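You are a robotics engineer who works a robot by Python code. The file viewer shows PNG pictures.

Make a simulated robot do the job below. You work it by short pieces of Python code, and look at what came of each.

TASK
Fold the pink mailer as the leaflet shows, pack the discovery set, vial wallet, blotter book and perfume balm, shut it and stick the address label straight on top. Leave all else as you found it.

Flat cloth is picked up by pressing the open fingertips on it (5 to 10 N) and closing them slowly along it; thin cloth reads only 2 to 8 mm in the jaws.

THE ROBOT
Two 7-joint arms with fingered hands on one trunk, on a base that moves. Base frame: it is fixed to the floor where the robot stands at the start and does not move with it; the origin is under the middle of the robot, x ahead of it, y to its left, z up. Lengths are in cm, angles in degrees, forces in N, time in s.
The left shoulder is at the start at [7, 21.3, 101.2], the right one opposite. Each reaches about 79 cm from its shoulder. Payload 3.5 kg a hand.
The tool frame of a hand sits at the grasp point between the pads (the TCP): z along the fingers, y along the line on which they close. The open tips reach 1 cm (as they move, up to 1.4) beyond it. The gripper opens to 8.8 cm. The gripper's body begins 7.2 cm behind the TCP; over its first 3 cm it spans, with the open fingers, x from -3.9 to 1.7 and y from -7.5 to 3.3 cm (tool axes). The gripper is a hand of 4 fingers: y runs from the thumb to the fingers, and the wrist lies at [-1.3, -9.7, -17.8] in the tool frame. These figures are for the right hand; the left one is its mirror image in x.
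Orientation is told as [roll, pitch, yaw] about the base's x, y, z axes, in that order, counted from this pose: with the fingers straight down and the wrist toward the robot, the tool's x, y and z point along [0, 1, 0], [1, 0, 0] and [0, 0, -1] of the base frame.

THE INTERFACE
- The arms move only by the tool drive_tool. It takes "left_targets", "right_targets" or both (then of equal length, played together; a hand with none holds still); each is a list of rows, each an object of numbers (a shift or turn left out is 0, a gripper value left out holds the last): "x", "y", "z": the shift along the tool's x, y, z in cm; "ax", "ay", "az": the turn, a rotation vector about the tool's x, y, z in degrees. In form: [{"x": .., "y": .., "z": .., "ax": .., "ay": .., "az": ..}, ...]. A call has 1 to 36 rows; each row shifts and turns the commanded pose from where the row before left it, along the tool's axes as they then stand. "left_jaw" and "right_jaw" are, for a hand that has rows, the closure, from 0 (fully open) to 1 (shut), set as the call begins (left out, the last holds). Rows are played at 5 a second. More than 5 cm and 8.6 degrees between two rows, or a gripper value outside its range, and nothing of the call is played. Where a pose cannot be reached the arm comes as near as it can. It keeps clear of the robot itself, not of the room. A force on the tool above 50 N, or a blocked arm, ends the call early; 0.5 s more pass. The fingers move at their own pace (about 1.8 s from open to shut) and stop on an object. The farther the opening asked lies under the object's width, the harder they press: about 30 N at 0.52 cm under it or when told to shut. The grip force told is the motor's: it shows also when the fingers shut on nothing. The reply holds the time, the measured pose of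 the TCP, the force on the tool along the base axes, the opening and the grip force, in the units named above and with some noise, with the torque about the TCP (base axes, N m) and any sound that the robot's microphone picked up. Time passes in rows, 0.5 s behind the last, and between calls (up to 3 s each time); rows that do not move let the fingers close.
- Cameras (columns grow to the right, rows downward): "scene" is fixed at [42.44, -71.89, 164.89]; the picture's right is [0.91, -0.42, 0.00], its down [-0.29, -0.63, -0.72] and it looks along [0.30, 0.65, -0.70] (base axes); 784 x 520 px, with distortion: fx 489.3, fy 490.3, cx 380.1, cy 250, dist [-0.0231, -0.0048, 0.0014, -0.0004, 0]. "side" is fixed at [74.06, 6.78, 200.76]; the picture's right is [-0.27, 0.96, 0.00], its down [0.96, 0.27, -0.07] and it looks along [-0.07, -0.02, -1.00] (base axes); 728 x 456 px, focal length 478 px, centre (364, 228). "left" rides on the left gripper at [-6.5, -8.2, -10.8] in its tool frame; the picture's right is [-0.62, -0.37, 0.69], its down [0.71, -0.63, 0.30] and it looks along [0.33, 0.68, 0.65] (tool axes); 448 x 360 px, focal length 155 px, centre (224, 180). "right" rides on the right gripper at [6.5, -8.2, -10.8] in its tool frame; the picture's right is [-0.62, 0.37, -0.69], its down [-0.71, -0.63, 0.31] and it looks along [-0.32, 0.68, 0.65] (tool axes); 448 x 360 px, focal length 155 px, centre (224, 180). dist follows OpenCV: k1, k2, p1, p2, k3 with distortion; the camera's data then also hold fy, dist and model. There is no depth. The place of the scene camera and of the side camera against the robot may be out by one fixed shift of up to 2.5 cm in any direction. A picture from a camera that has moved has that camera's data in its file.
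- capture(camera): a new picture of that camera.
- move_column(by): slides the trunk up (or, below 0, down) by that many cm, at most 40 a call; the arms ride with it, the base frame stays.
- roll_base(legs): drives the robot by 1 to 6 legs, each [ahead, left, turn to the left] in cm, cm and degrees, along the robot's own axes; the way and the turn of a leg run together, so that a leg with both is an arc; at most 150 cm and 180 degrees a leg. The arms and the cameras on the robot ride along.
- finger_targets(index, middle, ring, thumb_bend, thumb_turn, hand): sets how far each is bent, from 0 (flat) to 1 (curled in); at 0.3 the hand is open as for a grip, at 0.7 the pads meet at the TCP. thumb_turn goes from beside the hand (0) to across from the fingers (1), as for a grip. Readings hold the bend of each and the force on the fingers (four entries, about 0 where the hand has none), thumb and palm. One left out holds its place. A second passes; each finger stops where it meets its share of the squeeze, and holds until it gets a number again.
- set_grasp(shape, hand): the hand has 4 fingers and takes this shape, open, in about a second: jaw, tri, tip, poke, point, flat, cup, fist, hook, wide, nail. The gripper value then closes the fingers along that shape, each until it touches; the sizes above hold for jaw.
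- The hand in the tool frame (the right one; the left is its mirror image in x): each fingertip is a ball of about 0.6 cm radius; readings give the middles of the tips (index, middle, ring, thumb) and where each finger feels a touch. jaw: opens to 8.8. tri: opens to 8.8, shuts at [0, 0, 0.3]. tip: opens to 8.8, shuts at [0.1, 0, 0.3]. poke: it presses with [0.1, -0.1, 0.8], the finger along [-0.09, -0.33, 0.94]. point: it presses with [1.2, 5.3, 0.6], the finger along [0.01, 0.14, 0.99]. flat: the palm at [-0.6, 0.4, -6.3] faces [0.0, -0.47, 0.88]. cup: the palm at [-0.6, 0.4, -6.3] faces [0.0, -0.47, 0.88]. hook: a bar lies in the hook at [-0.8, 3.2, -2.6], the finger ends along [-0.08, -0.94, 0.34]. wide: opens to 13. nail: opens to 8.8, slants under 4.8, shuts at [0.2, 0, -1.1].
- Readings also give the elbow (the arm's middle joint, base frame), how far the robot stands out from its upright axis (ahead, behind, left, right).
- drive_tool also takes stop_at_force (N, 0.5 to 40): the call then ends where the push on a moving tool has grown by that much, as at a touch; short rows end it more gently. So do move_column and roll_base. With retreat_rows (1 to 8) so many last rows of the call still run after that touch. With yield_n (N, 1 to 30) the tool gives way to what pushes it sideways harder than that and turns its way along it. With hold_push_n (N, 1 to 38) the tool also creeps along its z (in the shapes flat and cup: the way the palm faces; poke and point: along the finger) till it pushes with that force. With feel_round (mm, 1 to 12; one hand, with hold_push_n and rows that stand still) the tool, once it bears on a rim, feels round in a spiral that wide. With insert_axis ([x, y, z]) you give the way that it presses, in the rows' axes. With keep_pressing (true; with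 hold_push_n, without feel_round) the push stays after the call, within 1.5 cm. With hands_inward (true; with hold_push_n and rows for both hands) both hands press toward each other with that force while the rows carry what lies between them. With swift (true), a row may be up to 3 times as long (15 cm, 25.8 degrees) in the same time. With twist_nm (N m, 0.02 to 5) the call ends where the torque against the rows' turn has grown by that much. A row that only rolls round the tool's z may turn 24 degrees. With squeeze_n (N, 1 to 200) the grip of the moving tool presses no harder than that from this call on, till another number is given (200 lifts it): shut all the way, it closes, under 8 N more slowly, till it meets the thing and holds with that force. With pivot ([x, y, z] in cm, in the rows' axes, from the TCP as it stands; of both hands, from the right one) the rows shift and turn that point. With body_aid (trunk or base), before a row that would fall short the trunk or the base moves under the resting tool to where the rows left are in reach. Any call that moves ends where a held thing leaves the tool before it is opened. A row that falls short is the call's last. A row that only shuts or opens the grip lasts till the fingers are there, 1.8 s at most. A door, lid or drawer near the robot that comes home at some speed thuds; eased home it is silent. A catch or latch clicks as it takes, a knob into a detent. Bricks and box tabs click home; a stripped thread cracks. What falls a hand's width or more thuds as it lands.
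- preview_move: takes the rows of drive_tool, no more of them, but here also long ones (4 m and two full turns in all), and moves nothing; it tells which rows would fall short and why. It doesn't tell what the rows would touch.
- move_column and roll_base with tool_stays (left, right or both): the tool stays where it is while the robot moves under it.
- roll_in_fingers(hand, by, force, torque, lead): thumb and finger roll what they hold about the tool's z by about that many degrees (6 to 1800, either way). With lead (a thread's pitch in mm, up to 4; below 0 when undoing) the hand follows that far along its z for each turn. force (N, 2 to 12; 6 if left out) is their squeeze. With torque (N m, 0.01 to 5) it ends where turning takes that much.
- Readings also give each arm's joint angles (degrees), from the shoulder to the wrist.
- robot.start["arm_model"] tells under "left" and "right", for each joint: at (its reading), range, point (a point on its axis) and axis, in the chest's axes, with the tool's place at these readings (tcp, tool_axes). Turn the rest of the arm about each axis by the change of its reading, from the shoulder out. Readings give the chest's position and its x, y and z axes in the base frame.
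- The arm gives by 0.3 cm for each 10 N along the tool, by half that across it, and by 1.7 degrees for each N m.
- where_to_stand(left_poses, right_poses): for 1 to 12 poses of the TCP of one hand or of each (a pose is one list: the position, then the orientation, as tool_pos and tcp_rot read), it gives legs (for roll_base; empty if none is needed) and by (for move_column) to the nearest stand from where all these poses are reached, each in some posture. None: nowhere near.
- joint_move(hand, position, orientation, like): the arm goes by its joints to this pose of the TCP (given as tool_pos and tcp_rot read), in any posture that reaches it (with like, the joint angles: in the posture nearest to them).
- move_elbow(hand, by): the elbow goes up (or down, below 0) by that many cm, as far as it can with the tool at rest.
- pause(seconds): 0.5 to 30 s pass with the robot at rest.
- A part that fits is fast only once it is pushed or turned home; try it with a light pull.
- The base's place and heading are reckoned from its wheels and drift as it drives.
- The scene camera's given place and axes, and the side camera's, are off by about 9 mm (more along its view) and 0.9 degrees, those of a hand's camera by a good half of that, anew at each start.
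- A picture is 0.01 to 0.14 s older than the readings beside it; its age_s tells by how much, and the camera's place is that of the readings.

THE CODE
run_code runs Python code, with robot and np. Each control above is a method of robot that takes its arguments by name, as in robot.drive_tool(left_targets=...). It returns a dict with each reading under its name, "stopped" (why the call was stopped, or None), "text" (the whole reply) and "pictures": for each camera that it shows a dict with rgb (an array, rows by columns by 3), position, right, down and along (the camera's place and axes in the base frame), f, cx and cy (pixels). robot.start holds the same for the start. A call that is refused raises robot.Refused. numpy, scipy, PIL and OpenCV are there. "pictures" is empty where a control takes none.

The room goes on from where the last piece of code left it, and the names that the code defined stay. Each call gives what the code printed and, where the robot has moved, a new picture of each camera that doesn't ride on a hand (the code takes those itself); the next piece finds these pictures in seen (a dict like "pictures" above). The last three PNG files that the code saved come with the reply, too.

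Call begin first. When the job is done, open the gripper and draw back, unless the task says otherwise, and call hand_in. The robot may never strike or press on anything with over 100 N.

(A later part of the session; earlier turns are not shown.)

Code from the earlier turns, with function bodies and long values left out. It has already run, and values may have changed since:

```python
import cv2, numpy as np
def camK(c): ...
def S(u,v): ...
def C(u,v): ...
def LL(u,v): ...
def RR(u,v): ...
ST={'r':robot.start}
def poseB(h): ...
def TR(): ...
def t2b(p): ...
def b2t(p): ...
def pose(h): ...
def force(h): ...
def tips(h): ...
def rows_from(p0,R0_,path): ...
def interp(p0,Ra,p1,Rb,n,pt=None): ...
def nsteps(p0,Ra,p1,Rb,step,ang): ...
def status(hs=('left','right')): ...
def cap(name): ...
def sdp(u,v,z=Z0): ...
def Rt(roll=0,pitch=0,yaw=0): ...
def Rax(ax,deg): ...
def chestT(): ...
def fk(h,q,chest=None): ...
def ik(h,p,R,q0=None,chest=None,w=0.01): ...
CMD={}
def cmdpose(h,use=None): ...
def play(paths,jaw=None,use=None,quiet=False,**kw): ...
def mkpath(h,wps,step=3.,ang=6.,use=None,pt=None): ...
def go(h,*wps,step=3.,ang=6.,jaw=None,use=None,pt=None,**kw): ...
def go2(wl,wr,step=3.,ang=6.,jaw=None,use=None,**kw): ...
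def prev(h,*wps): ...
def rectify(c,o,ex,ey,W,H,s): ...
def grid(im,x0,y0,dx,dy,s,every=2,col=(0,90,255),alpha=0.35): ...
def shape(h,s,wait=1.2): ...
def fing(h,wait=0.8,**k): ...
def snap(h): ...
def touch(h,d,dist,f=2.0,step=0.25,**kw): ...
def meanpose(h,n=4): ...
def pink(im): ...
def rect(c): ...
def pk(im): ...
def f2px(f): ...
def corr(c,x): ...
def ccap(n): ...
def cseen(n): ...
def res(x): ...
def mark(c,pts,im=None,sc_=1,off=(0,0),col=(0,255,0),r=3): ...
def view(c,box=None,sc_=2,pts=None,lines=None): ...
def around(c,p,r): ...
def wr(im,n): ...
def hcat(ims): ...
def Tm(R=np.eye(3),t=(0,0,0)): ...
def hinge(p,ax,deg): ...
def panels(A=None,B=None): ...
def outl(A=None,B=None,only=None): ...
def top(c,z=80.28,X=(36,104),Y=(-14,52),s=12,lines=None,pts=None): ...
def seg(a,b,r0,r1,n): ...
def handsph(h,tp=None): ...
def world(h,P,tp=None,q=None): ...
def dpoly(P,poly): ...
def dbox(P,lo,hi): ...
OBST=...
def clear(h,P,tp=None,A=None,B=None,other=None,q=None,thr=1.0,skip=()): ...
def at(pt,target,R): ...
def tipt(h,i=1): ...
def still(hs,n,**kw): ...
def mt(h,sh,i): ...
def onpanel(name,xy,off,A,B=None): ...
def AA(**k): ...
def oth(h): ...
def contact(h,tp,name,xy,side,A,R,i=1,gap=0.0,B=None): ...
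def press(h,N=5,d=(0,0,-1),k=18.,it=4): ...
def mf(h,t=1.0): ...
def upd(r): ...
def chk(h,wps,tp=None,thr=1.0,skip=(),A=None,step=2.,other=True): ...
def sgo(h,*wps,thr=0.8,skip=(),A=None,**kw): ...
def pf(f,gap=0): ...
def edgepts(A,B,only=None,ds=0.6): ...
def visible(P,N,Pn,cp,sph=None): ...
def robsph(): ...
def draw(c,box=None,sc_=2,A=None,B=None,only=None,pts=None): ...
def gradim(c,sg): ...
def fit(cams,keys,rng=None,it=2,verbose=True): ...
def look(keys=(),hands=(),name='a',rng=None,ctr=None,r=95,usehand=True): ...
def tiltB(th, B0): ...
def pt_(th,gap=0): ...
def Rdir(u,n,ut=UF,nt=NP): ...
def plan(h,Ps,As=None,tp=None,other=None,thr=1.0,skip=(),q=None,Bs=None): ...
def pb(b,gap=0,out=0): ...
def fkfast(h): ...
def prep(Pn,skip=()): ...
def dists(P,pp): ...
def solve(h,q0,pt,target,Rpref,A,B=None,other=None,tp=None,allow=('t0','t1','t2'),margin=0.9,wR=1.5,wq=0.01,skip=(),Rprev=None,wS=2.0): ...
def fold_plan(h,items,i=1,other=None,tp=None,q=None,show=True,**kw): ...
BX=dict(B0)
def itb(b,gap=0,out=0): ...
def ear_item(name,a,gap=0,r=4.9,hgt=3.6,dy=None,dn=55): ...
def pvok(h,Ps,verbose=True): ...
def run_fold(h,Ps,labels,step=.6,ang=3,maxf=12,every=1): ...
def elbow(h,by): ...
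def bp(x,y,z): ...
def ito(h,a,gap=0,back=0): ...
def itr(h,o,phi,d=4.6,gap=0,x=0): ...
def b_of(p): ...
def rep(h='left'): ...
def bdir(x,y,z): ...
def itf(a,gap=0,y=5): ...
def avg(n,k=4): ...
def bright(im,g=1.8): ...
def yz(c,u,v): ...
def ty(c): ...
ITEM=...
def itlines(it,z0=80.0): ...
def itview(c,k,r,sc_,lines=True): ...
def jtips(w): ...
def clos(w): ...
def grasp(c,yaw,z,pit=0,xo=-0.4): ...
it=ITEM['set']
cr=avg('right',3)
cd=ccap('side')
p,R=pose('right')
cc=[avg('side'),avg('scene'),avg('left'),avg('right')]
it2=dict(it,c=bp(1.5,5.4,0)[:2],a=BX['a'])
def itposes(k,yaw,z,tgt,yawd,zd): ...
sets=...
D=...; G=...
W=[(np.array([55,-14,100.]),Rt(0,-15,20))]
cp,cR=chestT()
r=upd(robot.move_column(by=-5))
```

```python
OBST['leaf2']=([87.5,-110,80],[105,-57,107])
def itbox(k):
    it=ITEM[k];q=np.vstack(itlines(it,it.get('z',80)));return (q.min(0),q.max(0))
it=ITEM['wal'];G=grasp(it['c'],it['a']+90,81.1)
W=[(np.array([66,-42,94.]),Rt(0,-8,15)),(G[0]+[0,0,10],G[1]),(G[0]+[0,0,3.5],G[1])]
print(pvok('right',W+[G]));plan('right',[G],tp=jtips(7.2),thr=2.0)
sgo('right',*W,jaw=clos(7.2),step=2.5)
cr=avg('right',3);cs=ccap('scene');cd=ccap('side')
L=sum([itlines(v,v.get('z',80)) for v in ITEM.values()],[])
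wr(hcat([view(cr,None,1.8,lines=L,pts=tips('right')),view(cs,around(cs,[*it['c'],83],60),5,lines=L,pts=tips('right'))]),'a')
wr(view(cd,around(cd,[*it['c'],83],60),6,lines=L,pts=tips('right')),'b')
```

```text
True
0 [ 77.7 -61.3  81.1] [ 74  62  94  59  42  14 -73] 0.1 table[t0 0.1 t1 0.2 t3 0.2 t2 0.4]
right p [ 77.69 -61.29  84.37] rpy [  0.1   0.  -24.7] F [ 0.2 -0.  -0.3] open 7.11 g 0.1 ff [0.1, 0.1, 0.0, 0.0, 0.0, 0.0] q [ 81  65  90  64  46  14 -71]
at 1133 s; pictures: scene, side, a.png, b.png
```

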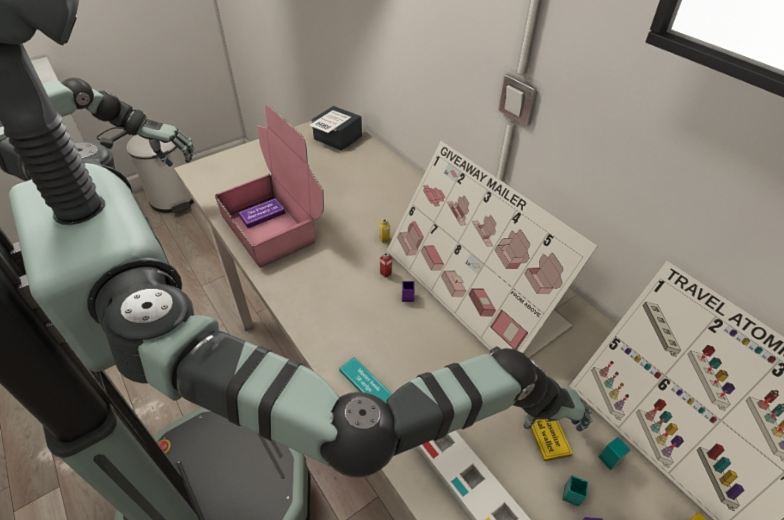

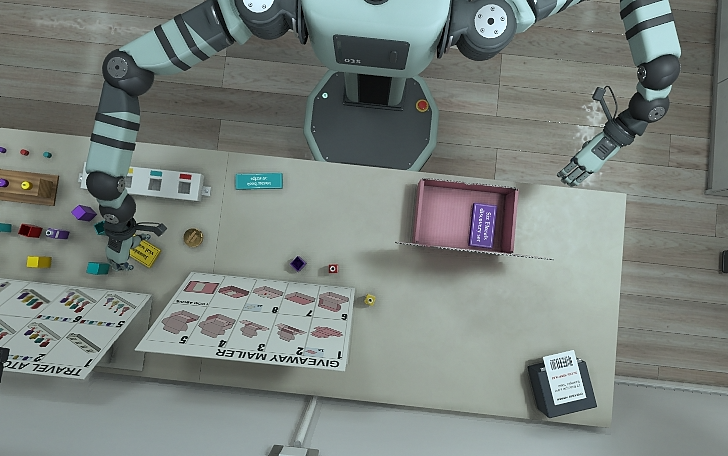

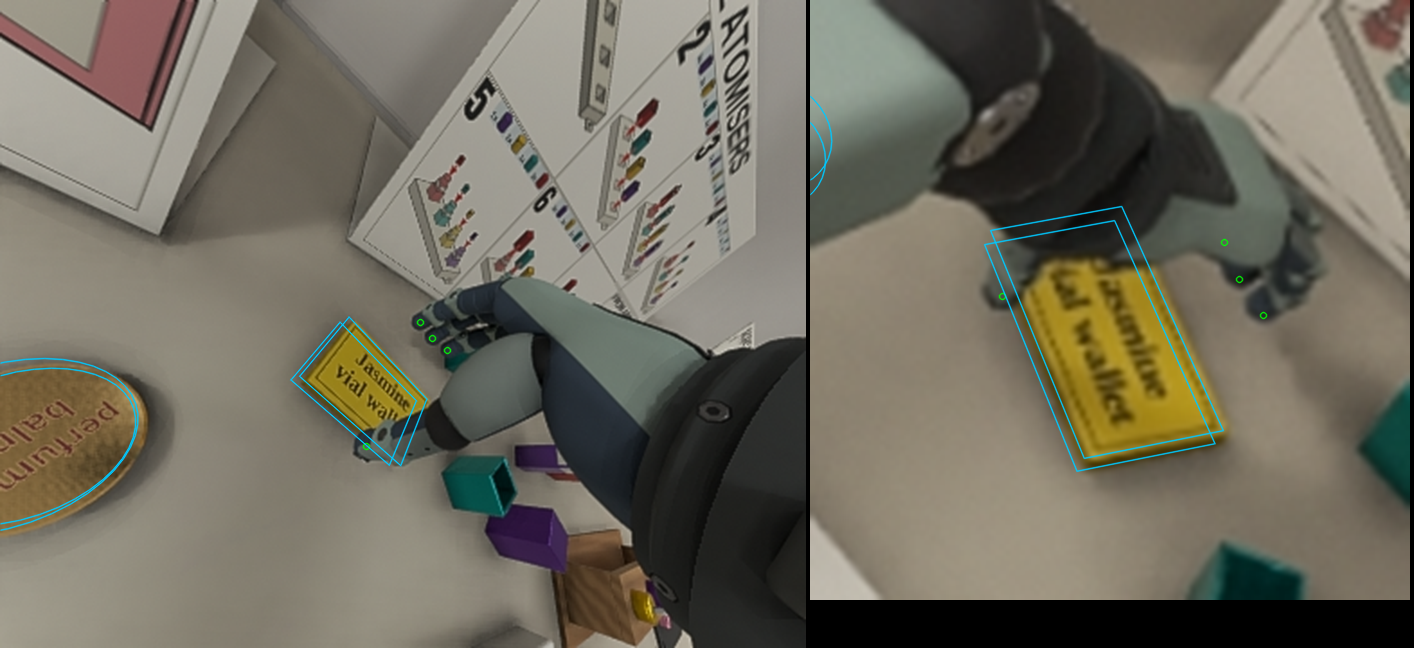

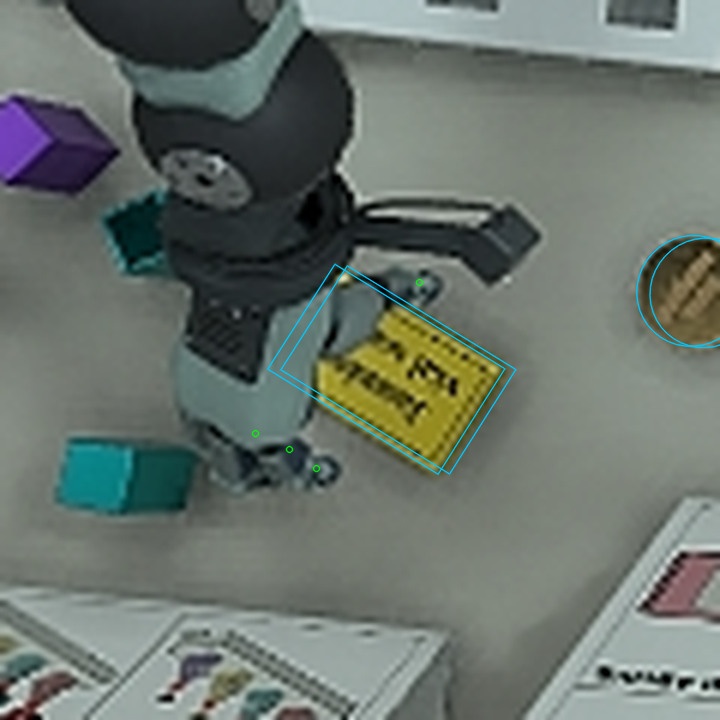

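```python
it['c']=[77.6,-62.0];G=grasp(it['c'],it['a']+90,81.1,xo=-0.2)
go('right',(G[0]+[0,0,1.5],G[1]),step=.8,quiet=True)
go('right',G,step=.3,quiet=True)
f0=mf('right',1.5);print(f0,ST['r']['right_finger forces'],tips('right')[:,2])
still(['right'],10,jaw={'right':1.0},squeeze_n=10,quiet=True)
r=ST['r'];print(r['right_opening'],r['right_grasp_force'],r['right_finger forces'],tips('right')[:,2],force('right'))
go('right',G[0]+[0,0,3],step=.6,quiet=True)
f1=mf('right',2);print('weight',f1-f0);status(['right'])
cr=avg('right',3);cs=ccap('scene')
wr(hcat([view(cr,None,1.8,lines=itlines(it,83),pts=tips('right')),view(cs,around(cs,[*it['c'],83],60),5,lines=itlines(it,83),pts=tips('right'))]),'a')
```

```text
[0.15 0.01 0.15] [0.1, 0.0, 0.0, 0.1, 0.1, 0.1] [80.77 80.73 80.94 80.84]
4.62 9.8 [5.1, 3.1, 1.5, 0.0, 9.9, 0.0] [80.68 80.72 81.06 80.87] [-0.18 -0.48 -0.6 ]
weight [-0.02  0.16 -0.31]
right p [ 77.63 -61.82  83.94] rpy [  0.1  -0.1 -24.7] F [-0.1 -0.5  0. ] open 4.62 g 10.0 ff [4.9, 3.3, 1.3, 0.0, 9.6, 0.0] q [ 77  64  94  62  45  14 -73]
at 1144 s; pictures: scene, side, a.png
```

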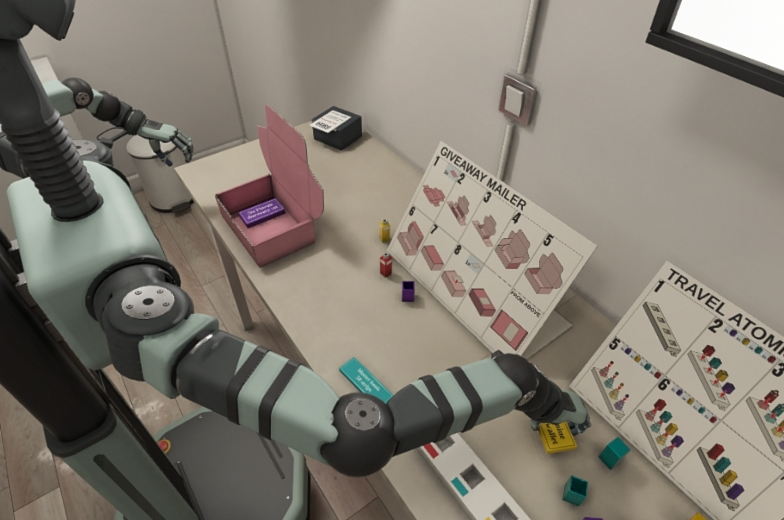

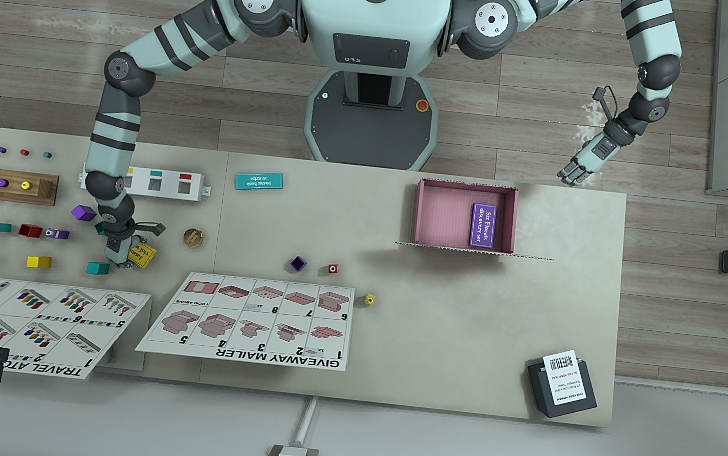

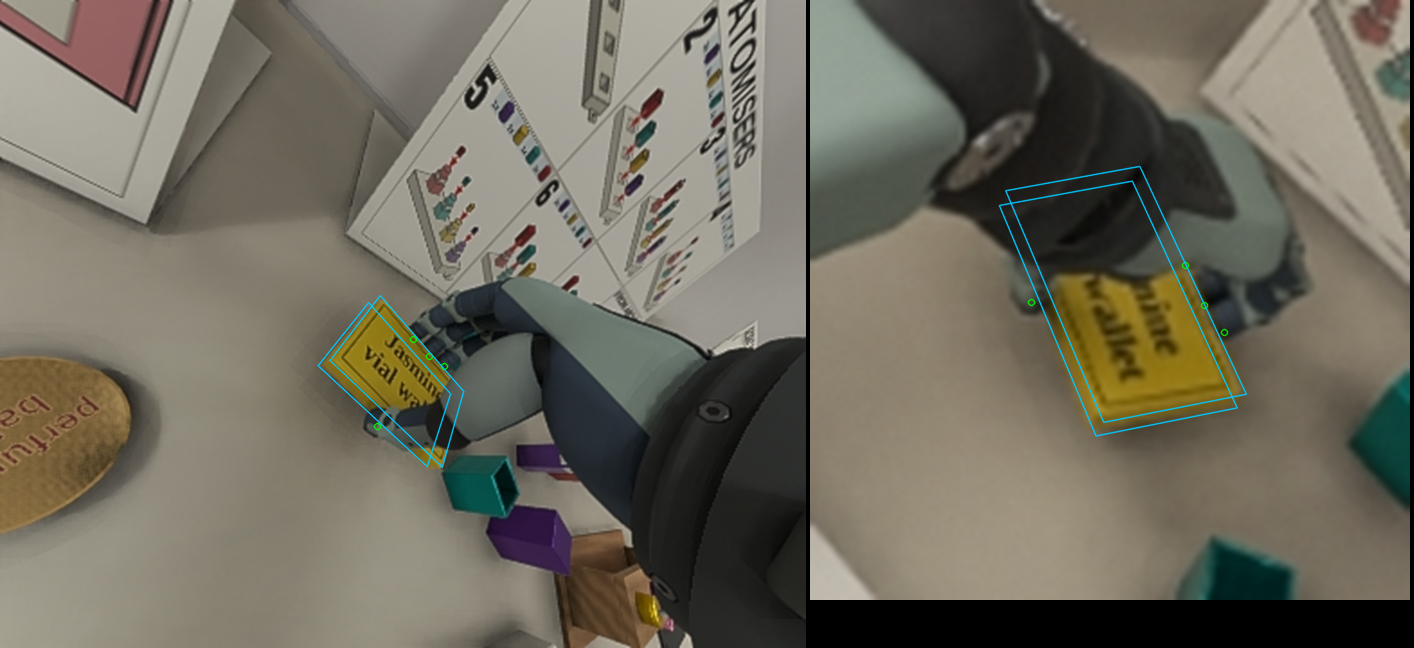

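```python
def setobst():
    for k,v in ITEM.items():
        if v.get('z',80)>80.1: OBST['it_'+k]=itbox(k)
setobst()
D=grasp(bp(2.0,-5.0,0),90+BX['a'],81.4,xo=-0.2)
W=[(G[0]+[0,0,10],G[1]),(np.array([69,-38,92.]),Rt(0,0,25)),(np.array([62,-10,92.]),Rt(0,0,75)),(D[0]*[1,1,0]+[-1.5,0,92],D[1]),(D[0]+[-0.3,0,4],D[1]),(D[0]+[0,0,1.4],D[1])]
ok=pvok('right',W+[D]);print(ok);plan('right',[D],tp=jtips(6.2),thr=1.5)
if ok:
    sgo('right',*W[:4],step=2.2,ang=5,quiet=True);sgo('right',*W[4:],step=1.2,thr=.5)
    cr=avg('right',3);cs=ccap('scene');cd=ccap('side')
    it2=dict(it,c=bp(2.0,-5.0,0)[:2],a=BX['a'])
    wr(hcat([draw(cr,None,1.8,pts=tips('right')),view(cd,around(cd,bp(0,0,83),60),5,lines=itlines(it2,81.7),pts=tips('right'))]),'a')
```

```text
True
0 [62.5 13.5 81.4] [  80  -12   82   63   44   -4 -106] 0.0 base[t0 0.1 t1 0.2 t3 0.3 t2 0.5] ebr[th 1.3] sr[th 1.3] ir[th 0.9 t3 1.2] table[t0 0.4 t1 0.5 t3 0.6 t2 0.8]
right p [62.45 13.64 82.63] rpy [-0.1  0.  90.3] F [-1.1  0.2 -0.3] open 4.6 g 10.2 ff [5.2, 3.2, 1.2, 0.0, 9.7, 0.0] q [  81  -11   83   65   46   -3 -105]
at 1156 s; pictures: scene, side, a.png
```

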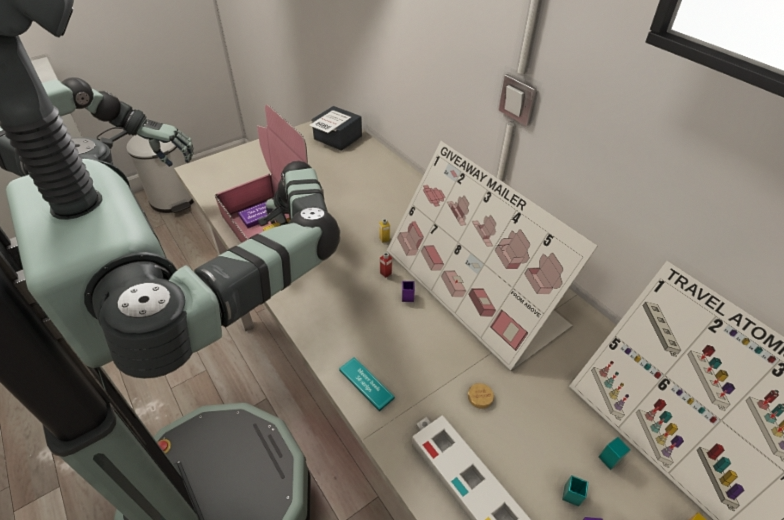

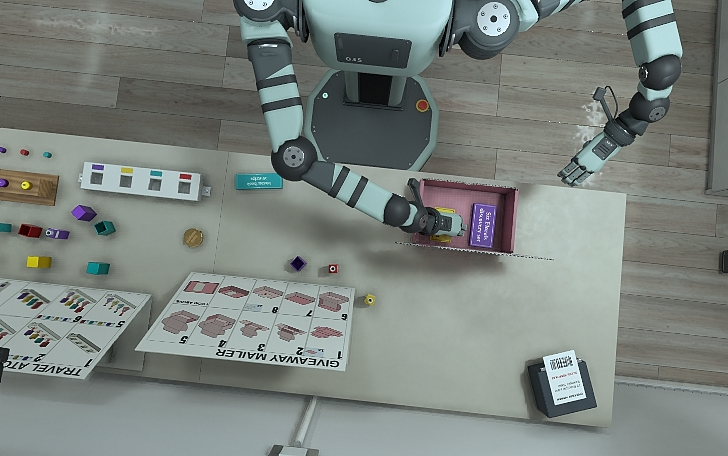

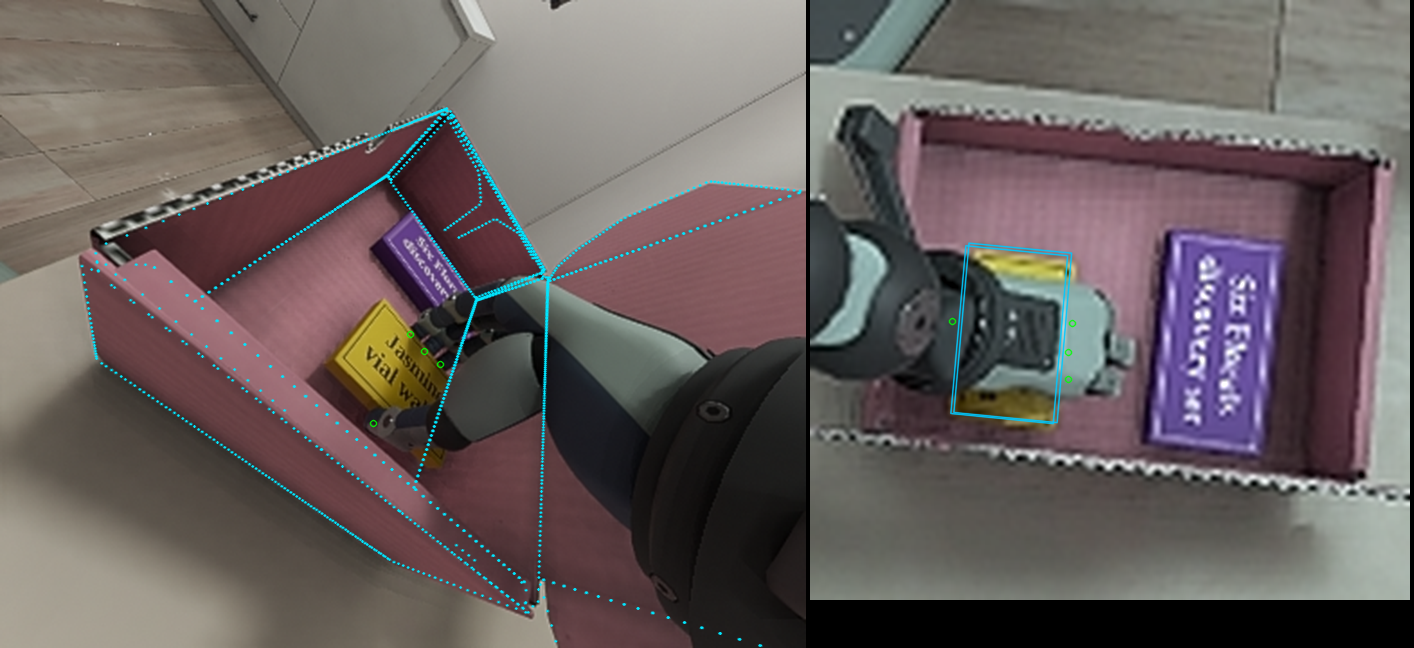

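```python
p,R=cmdpose('right')
go('right',p+[0,-0.3,-0.5],quiet=True)
touch('right',[0,0,-1],1.3,f=3.0,step=.12);print(pose('right')[0],force('right'))
still(['right'],6,jaw={'right':clos(6.0)},quiet=True);print(ST['r']['right_opening'],ST['r']['right_finger forces'])
p,R=pose('right')
go('right',p+[0,0.2,3],step=.8,quiet=True)
sgo('right',p+[-1.5,0.5,11],(np.array([62,-12,93.]),Rt(0,-3,70)),(np.array([65,-42,94.]),Rt(0,-3,30)),step=2.5,thr=.5)
ITEM['wal'].update(c=bp(2.2,-5.2,0)[:2],a=BX['a'],z=80.28);setobst()
r=upd(robot.roll_base(legs=[[-2.0,11,0]]));CMD.clear()
r=upd(robot.move_column(by=3));CMD.clear()
print(chestT()[0]);status()
it=ITEM['blot'];G=grasp(it['c'],it['a']+90,81.05,xo=-0.2);D=grasp(bp(1.1,5.2,0),90+BX['a'],83.35,xo=-0.2)
plan('right',[(G[0]+[0,0,8],G[1]),G,(D[0]+[-1,0,9],D[1]),D],tp=jtips(5.5))
G2=grasp(ITEM['balm']['c'],20,81.2);plan('right',[G2],tp=jtips(6.5))
```

```text
STOPPED: stopped in row 11 (right hand): the force on the tool changed by as much as was asked; the commanded pose now 
[62.58 13.34 81.23] [-0.3   0.05  0.9 ]
5.91 [0.1, 0.1, 0.0, 0.0, 0.0, 0.0]
right p [ 65.08 -42.21  93.99] rpy [ 0.1 -2.9 30.3] F [ 0.  -0.3 -0.2] open 5.83 g 0.0 ff [0.0, 0.1, 0.0, 0.0, 0.0, 0.0] q [ 90  87  96 116  55  -3 -90]
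[ 18.55   2.77 117.11]
left p [46.2  49.84 97.92] rpy [ -0.2 -14.7 -34.8] F [ 0.2 -0.2  0.6] open 3.93 g 0.0 ff [0.0, 0.0, 0.0, 0.0, 0.0, 0.0] q [  79  128   95  114   41  -39 -121]
right p [ 63.3  -31.19  96.86] rpy [ 0.2 -2.9 30.3] F [ 0.6 -0.1  0.8] open 5.83 g 0.0 ff [0.0, 0.1, 0.0, 0.0, 0.1, 0.1] q [ 91  87  95 116  55  -3 -89]
0 [ 56.7 -33.9  89. ] [ 83  98  84 129  44  20 -75] 0.0 
1 [ 56.7 -33.9  81. ] [ 73  92  73 122  21  24 -86] 0.0 table[t0 0.0 t1 0.2 t3 0.2 t2 0.4]
2 [60.6 23.7 92.4] [ 96  -8  78  74  41 -12 -91] 0.1 
3 [61.6 23.7 83.4] [ 86 -12  70  64  34 -12 -98] 0.0 it_set[t0 0.2 t1 0.3 t3 0.3 t2 0.5]
0 [ 72.7 -48.7  81.2] [  75   63   80   49   33  -26 -110] 0.1 table[t0 0.2 t1 0.3 t3 0.4 t2 0.6]
at 1172 s; pictures: scene, side
```

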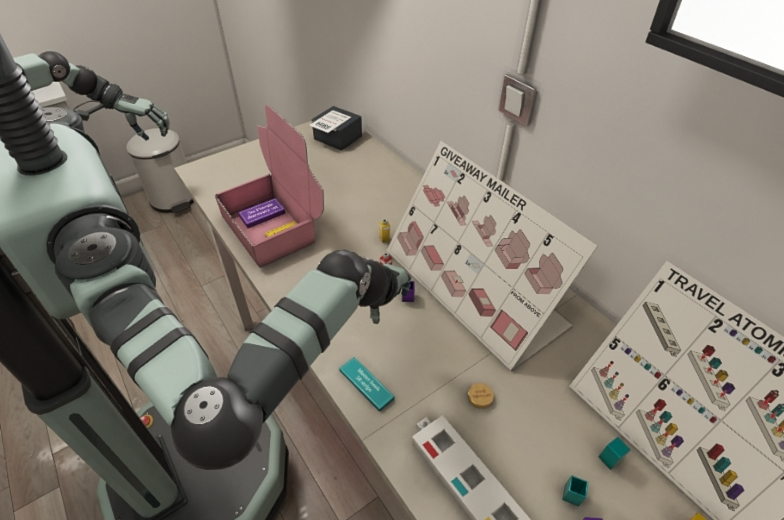

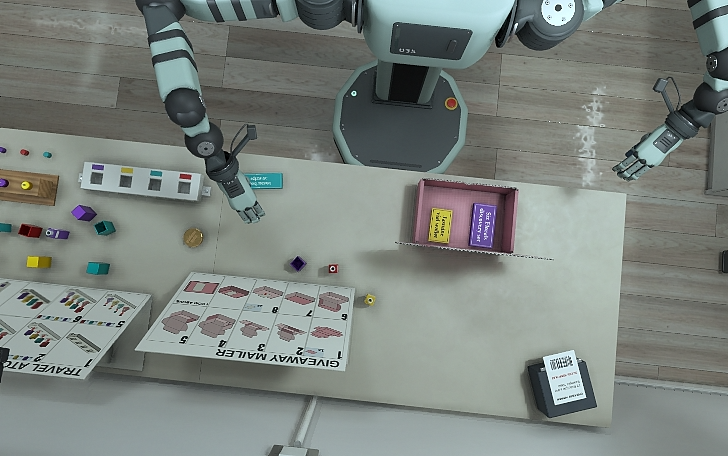

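```python
W=[(G[0]+[1,0,7],G[1]),(G[0]+[0,0,2.5],G[1])]
print(pvok('right',W+[G]));sgo('right',*W,jaw=clos(6.2),step=2)
cr=avg('right',3);cs=ccap('scene');cd=ccap('side')
L=sum([itlines(v,v.get('z',80)) for v in ITEM.values()],[])
wr(hcat([view(cr,None,1.8,lines=L,pts=tips('right')),view(cd,around(cd,[*it['c'],83],50),6,lines=L,pts=tips('right'))]),'a')
```

```text
True
right p [ 56.72 -33.96  83.55] rpy [-0.2 -0.1  7.1] F [-0.4 -0.1 -0.1] open 5.96 g 0.0 ff [0.1, 0.0, 0.0, 0.0, 0.0, 0.0] q [ 78  95  74 125  28  23 -84]
at 1174 s; pictures: scene, side, a.png
```

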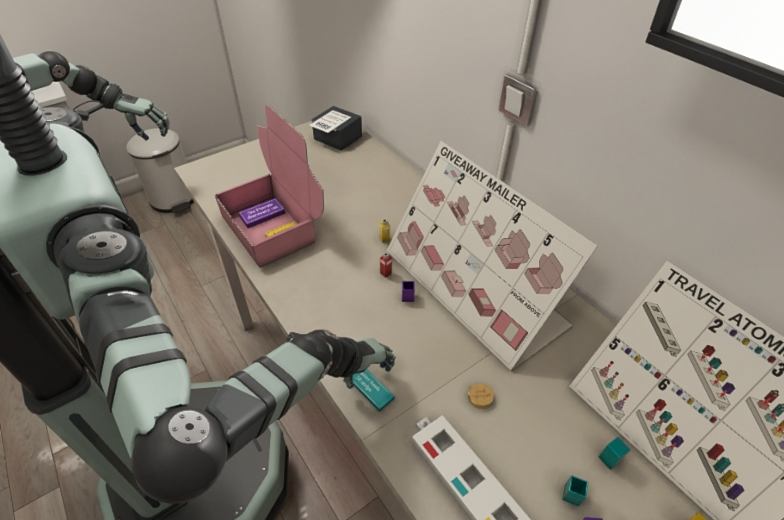

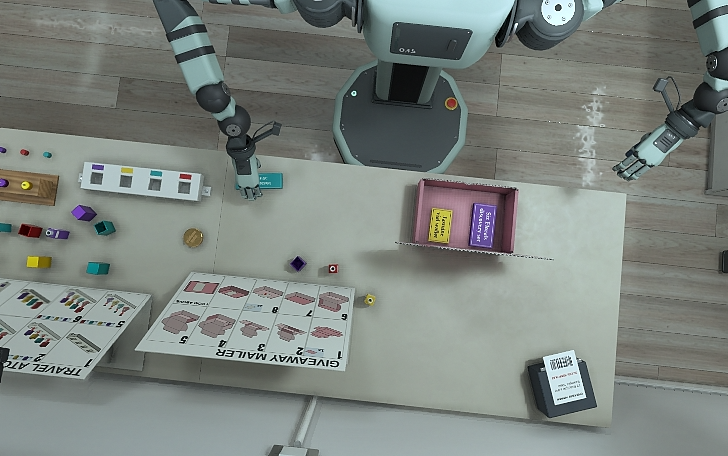

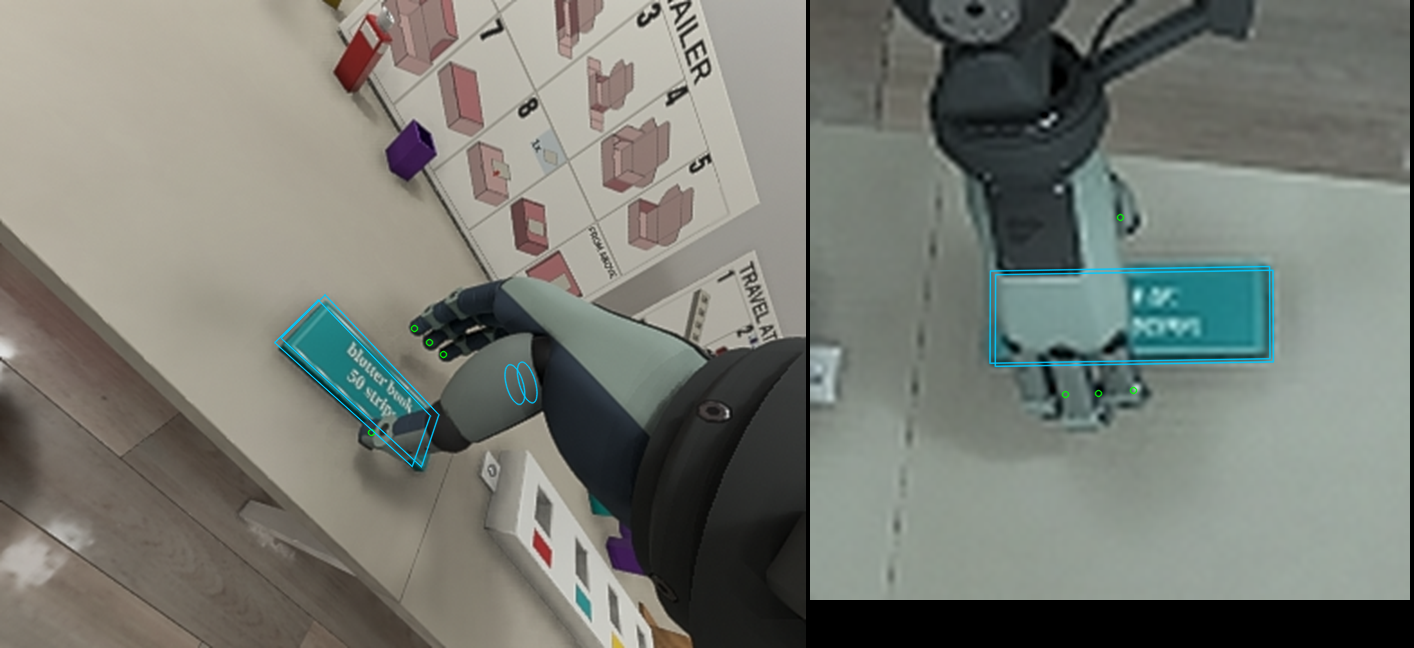

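```python
go('right',G[0]+[0,0,0.6],step=.6,quiet=True)
touch('right',[0,0,-1],0.9,f=2.0,step=.1);print(pose('right')[0],force('right'),tips('right')[:,2],ST['r']['right_finger forces'])
CMD['right']=pose('right');zg=pose('right')[0][2]
f0=mf('right',1.0)
still(['right'],10,jaw={'right':1.0},squeeze_n=10,quiet=True)
r=ST['r'];print(r['right_opening'],r['right_grasp_force'],r['right_finger forces'],tips('right')[:,2],force('right'))
go('right',pose('right')[0]+[0,0,3],step=.6,quiet=True)
f1=mf('right',2);print('weight',f1);status(['right'])
cr=avg('right',3);cs=ccap('scene')
wr(hcat([view(cr,None,1.8,lines=itlines(it,83),pts=tips('right')),view(cs,around(cs,[*it['c'],83],60),5,lines=itlines(it,83),pts=tips('right'))]),'a')
```

```text
STOPPED: stopped in row 9 (right hand): the force on the tool changed by as much as was asked; the commanded pose now l
[ 56.68 -33.84  81.01] [-1.05  0.99  2.3 ] [80.66 80.74 80.93 80.69] [0.0, 2.3, 0.1, 0.0, 0.1, 0.0]
3.41 9.9 [4.5, 4.8, 1.9, 0.1, 10.6, 0.0] [80.74 80.82 80.96 80.89] [-0.75  0.94  1.7 ]
weight [-0.04  0.08 -0.32]
right p [ 56.6  -34.2   84.05] rpy [-0.1 -0.2  7.1] F [-0.5  0.6 -0.5] open 3.3 g 9.8 ff [4.5, 3.8, 2.1, 0.1, 10.2, 0.0] q [ 79  96  74 126  29  23 -84]
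at 1185 s; pictures: scene, side, a.png
```

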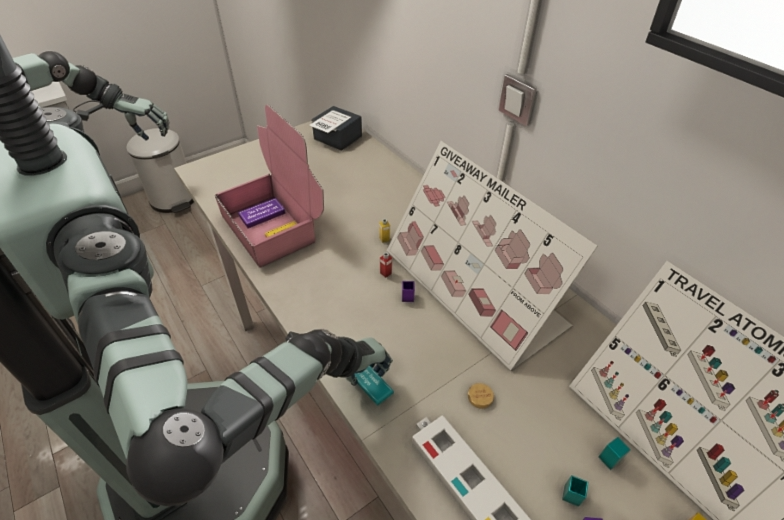

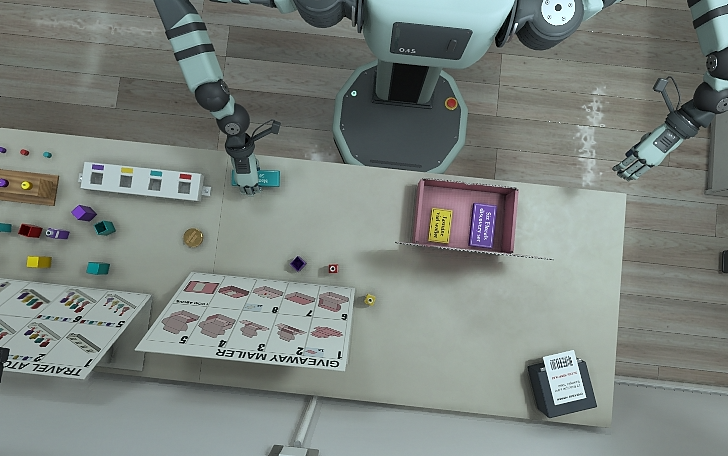

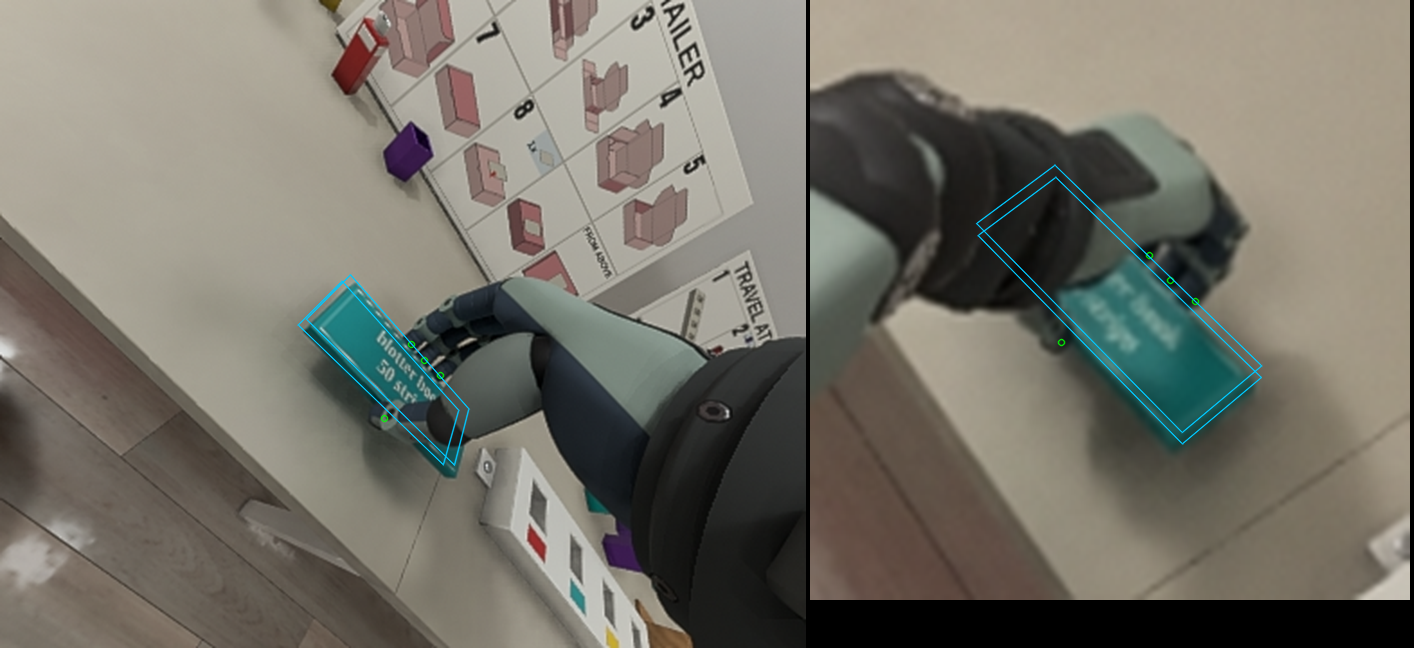

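```python
a=avg('right',4)
for i in range(3):
    r=upd(robot.pause(seconds=2));print(r['right_opening'],r['right_finger forces'],np.array(r['right_fingertips'])[:,1:].ravel())
b=avg('right',4)
box=(150,130,290,280)
wr(hcat([bright(view(a,box,4.5),1.3),bright(view(b,box,4.5),1.3)]),'a')
print([k for k in r.keys() if k.startswith('right')]);print(r.get('right_finger touches'))
```

```text
3.3 [4.6, 3.8, 1.7, 0.2, 10.3, 0.0] [ 2.18  0.3   2.05  0.25  2.08  0.03 -2.75  0.3 ]
3.3 [5.0, 3.9, 1.4, 0.1, 10.2, 0.0] [ 2.19  0.22  2.05  0.25  2.09  0.1  -2.64  0.25]
3.34 [4.1, 4.0, 1.8, 0.0, 10.0, 0.1] [ 2.11  0.26  2.05  0.25  1.97  0.02 -2.72  0.28]
['right_tool_pos', 'right_tcp_rot', 'right_ft_force', 'right_mean force', 'right_ft_torque', 'right_opening', 'right_grasp_force', 'right_shape', 'right_bend', 'right_finger forces', 'right_fingertips', 'right_touch', 'right_joint angles', 'right_elbow']
None
at 1191 s; pictures: scene, side, a.png
```

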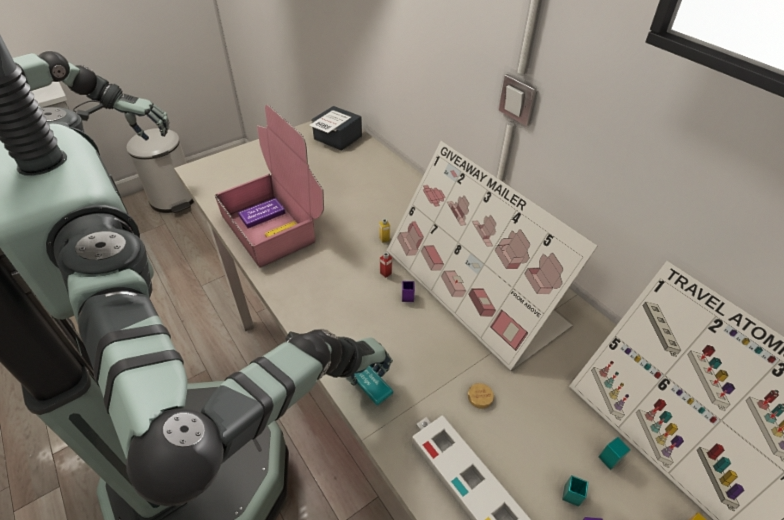

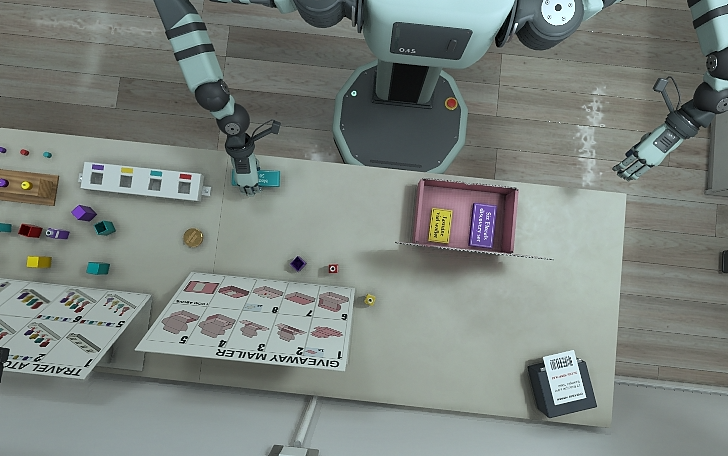

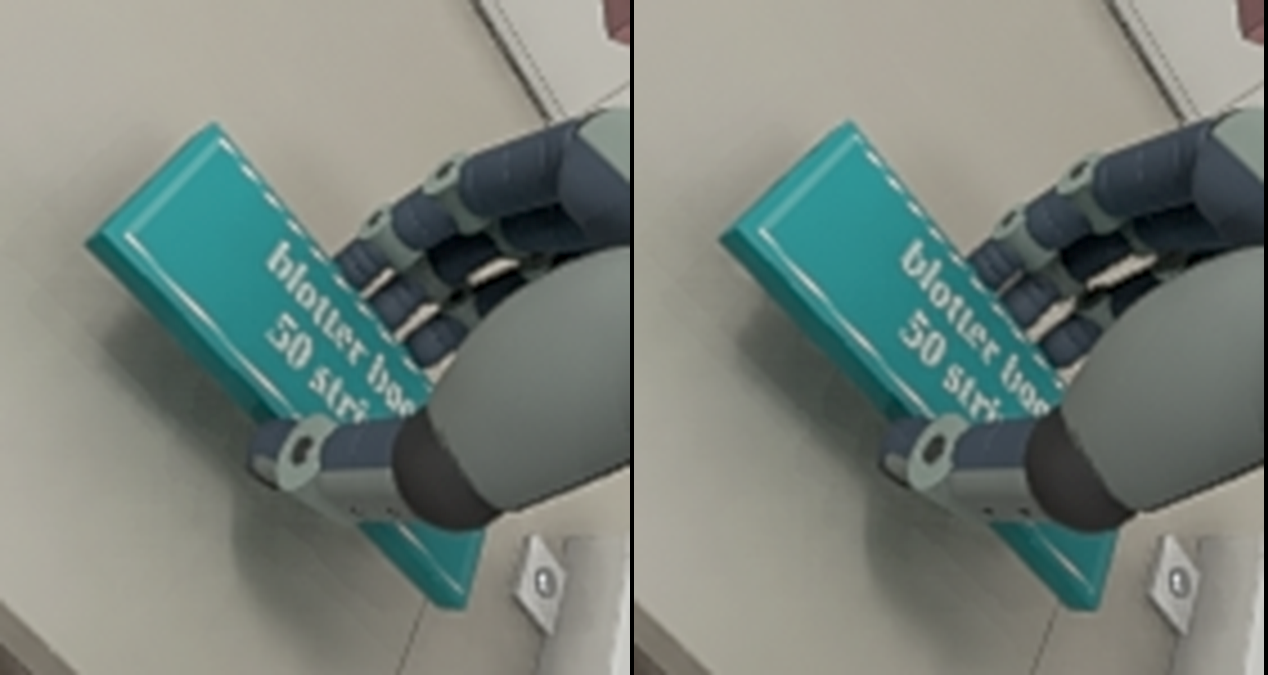

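```python
D=at([-0.2,-0.3,0],bp(1.1,5.2,83.35),Rt(0,0,90+BX['a']))
W=[(np.array([60,-24,86.]),Rt(0,0,35)),(np.array([60,-8,90.5]),Rt(0,0,80)),(np.array([60.2,5,91.]),D[1]),(D[0]*[1,1,0]+[-1.2,0,91],D[1]),(D[0]+[-0.3,0,3.5],D[1]),(D[0]+[0,0,1.3],D[1])]
ok=pvok('right',W+[D]);print(ok)
if ok:
    sgo('right',*W[:4],step=2.0,ang=5,quiet=True);sgo('right',*W[4:],step=1.2,thr=.5)
    cr=avg('right',3);cs=ccap('scene');cd=ccap('side')
    it2=dict(it,c=bp(1.1,5.2,0)[:2],a=BX['a'])
    wr(hcat([draw(cr,None,1.8,pts=tips('right')),view(cd,around(cd,bp(0,0,83),60),5,lines=itlines(it2,83.6),pts=tips('right'))]),'a')
```

```text
True
right p [61.43 23.89 84.89] rpy [ 0.3 -0.3 90.6] F [ 0.2 -0.7 -0.1] open 3.4 g 9.7 ff [4.4, 4.0, 1.5, 0.0, 9.9, 0.0] q [  85  -10   77   66   40   -9 -101]
at 1200 s; pictures: scene, side, a.png
```

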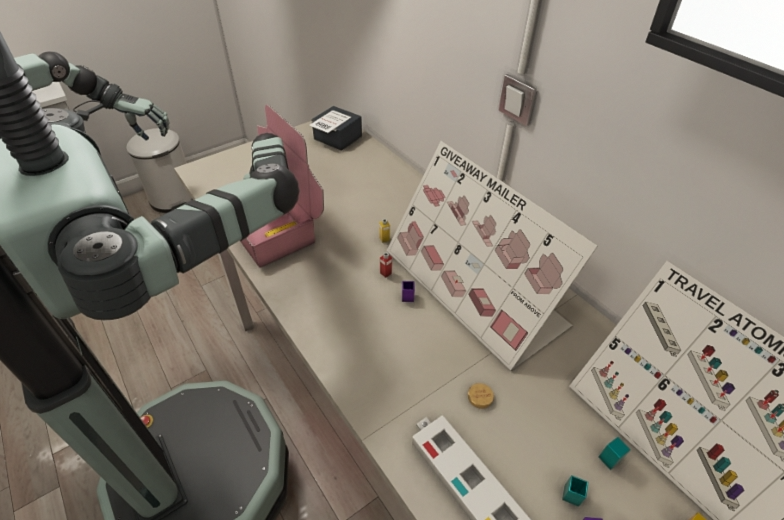

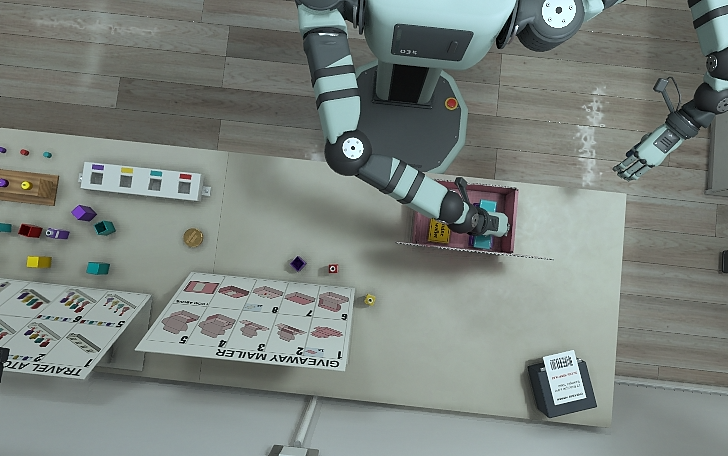

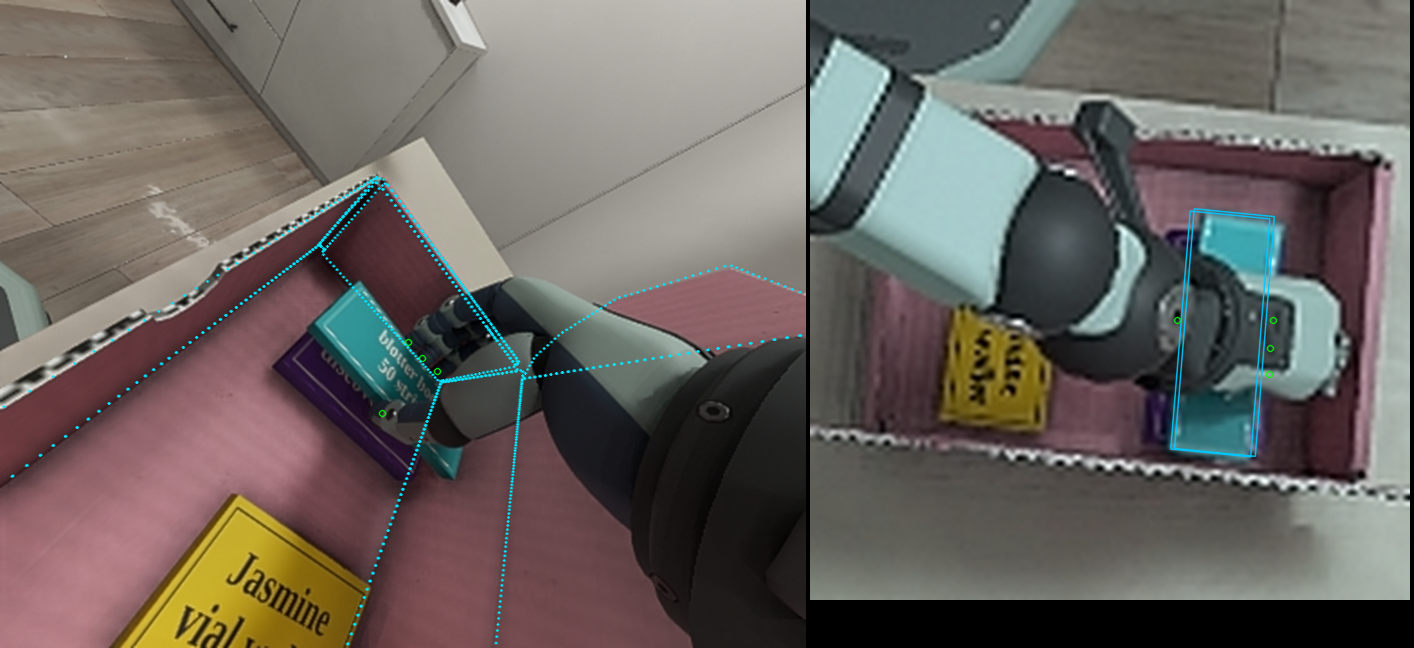

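```python
p,R=cmdpose('right')
go('right',p+[0,-0.1,-0.5],quiet=True)
touch('right',[0,0,-1],1.3,f=2.5,step=.12);print(pose('right')[0],force('right'))
still(['right'],6,jaw={'right':clos(4.9)},quiet=True);print(ST['r']['right_opening'],ST['r']['right_finger forces'])
p,R=pose('right')
go('right',p+[0,0,3],step=.8,quiet=True)
ITEM['blot'].update(c=bp(1.3,5.3,0)[:2],a=BX['a'],z=82.28);setobst()
it=ITEM['balm'];G=grasp(it['c'],35,81.2,xo=-0.15)
W=[p+[-1.3,0,8],(np.array([60,0,92.]),Rt(0,0,80)),(np.array([66,-32,91.]),Rt(0,0,50)),(G[0]+[0,0,7],G[1]),(G[0]+[0,0,3],G[1])]
ok=pvok('right',W+[G]);print(ok)
if ok:
    sgo('right',*W[:2],step=2.5,thr=.5,quiet=True)
    sgo('right',*W[2:],step=2.5,jaw=clos(6.6))
    cr=avg('right',3);cs=ccap('scene');cd=ccap('side')
    L=sum([itlines(v,v.get('z',80)) for v in ITEM.values()],[])
    wr(hcat([view(cr,None,1.8,lines=L,pts=tips('right')),view(cd,around(cd,bp(0,0,83),60),5,lines=L,pts=tips('right'))]),'a')
```

```text
[61.51 23.79 83.16] [-0.71  0.02 -0.9 ]
4.89 [0.0, 0.1, 0.0, 0.1, 0.1, 0.0]
True
right p [ 72.75 -49.05  84.2 ] rpy [ 0.1 -0.2 35.2] F [ 0.6  0.9 -0.4] open 6.58 g 0.0 ff [0.0, 0.1, 0.0, 0.0, 0.1, 0.0] q [  82   55   73   32   42  -46 -128]
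at 1216 s; pictures: scene, side, a.png
```

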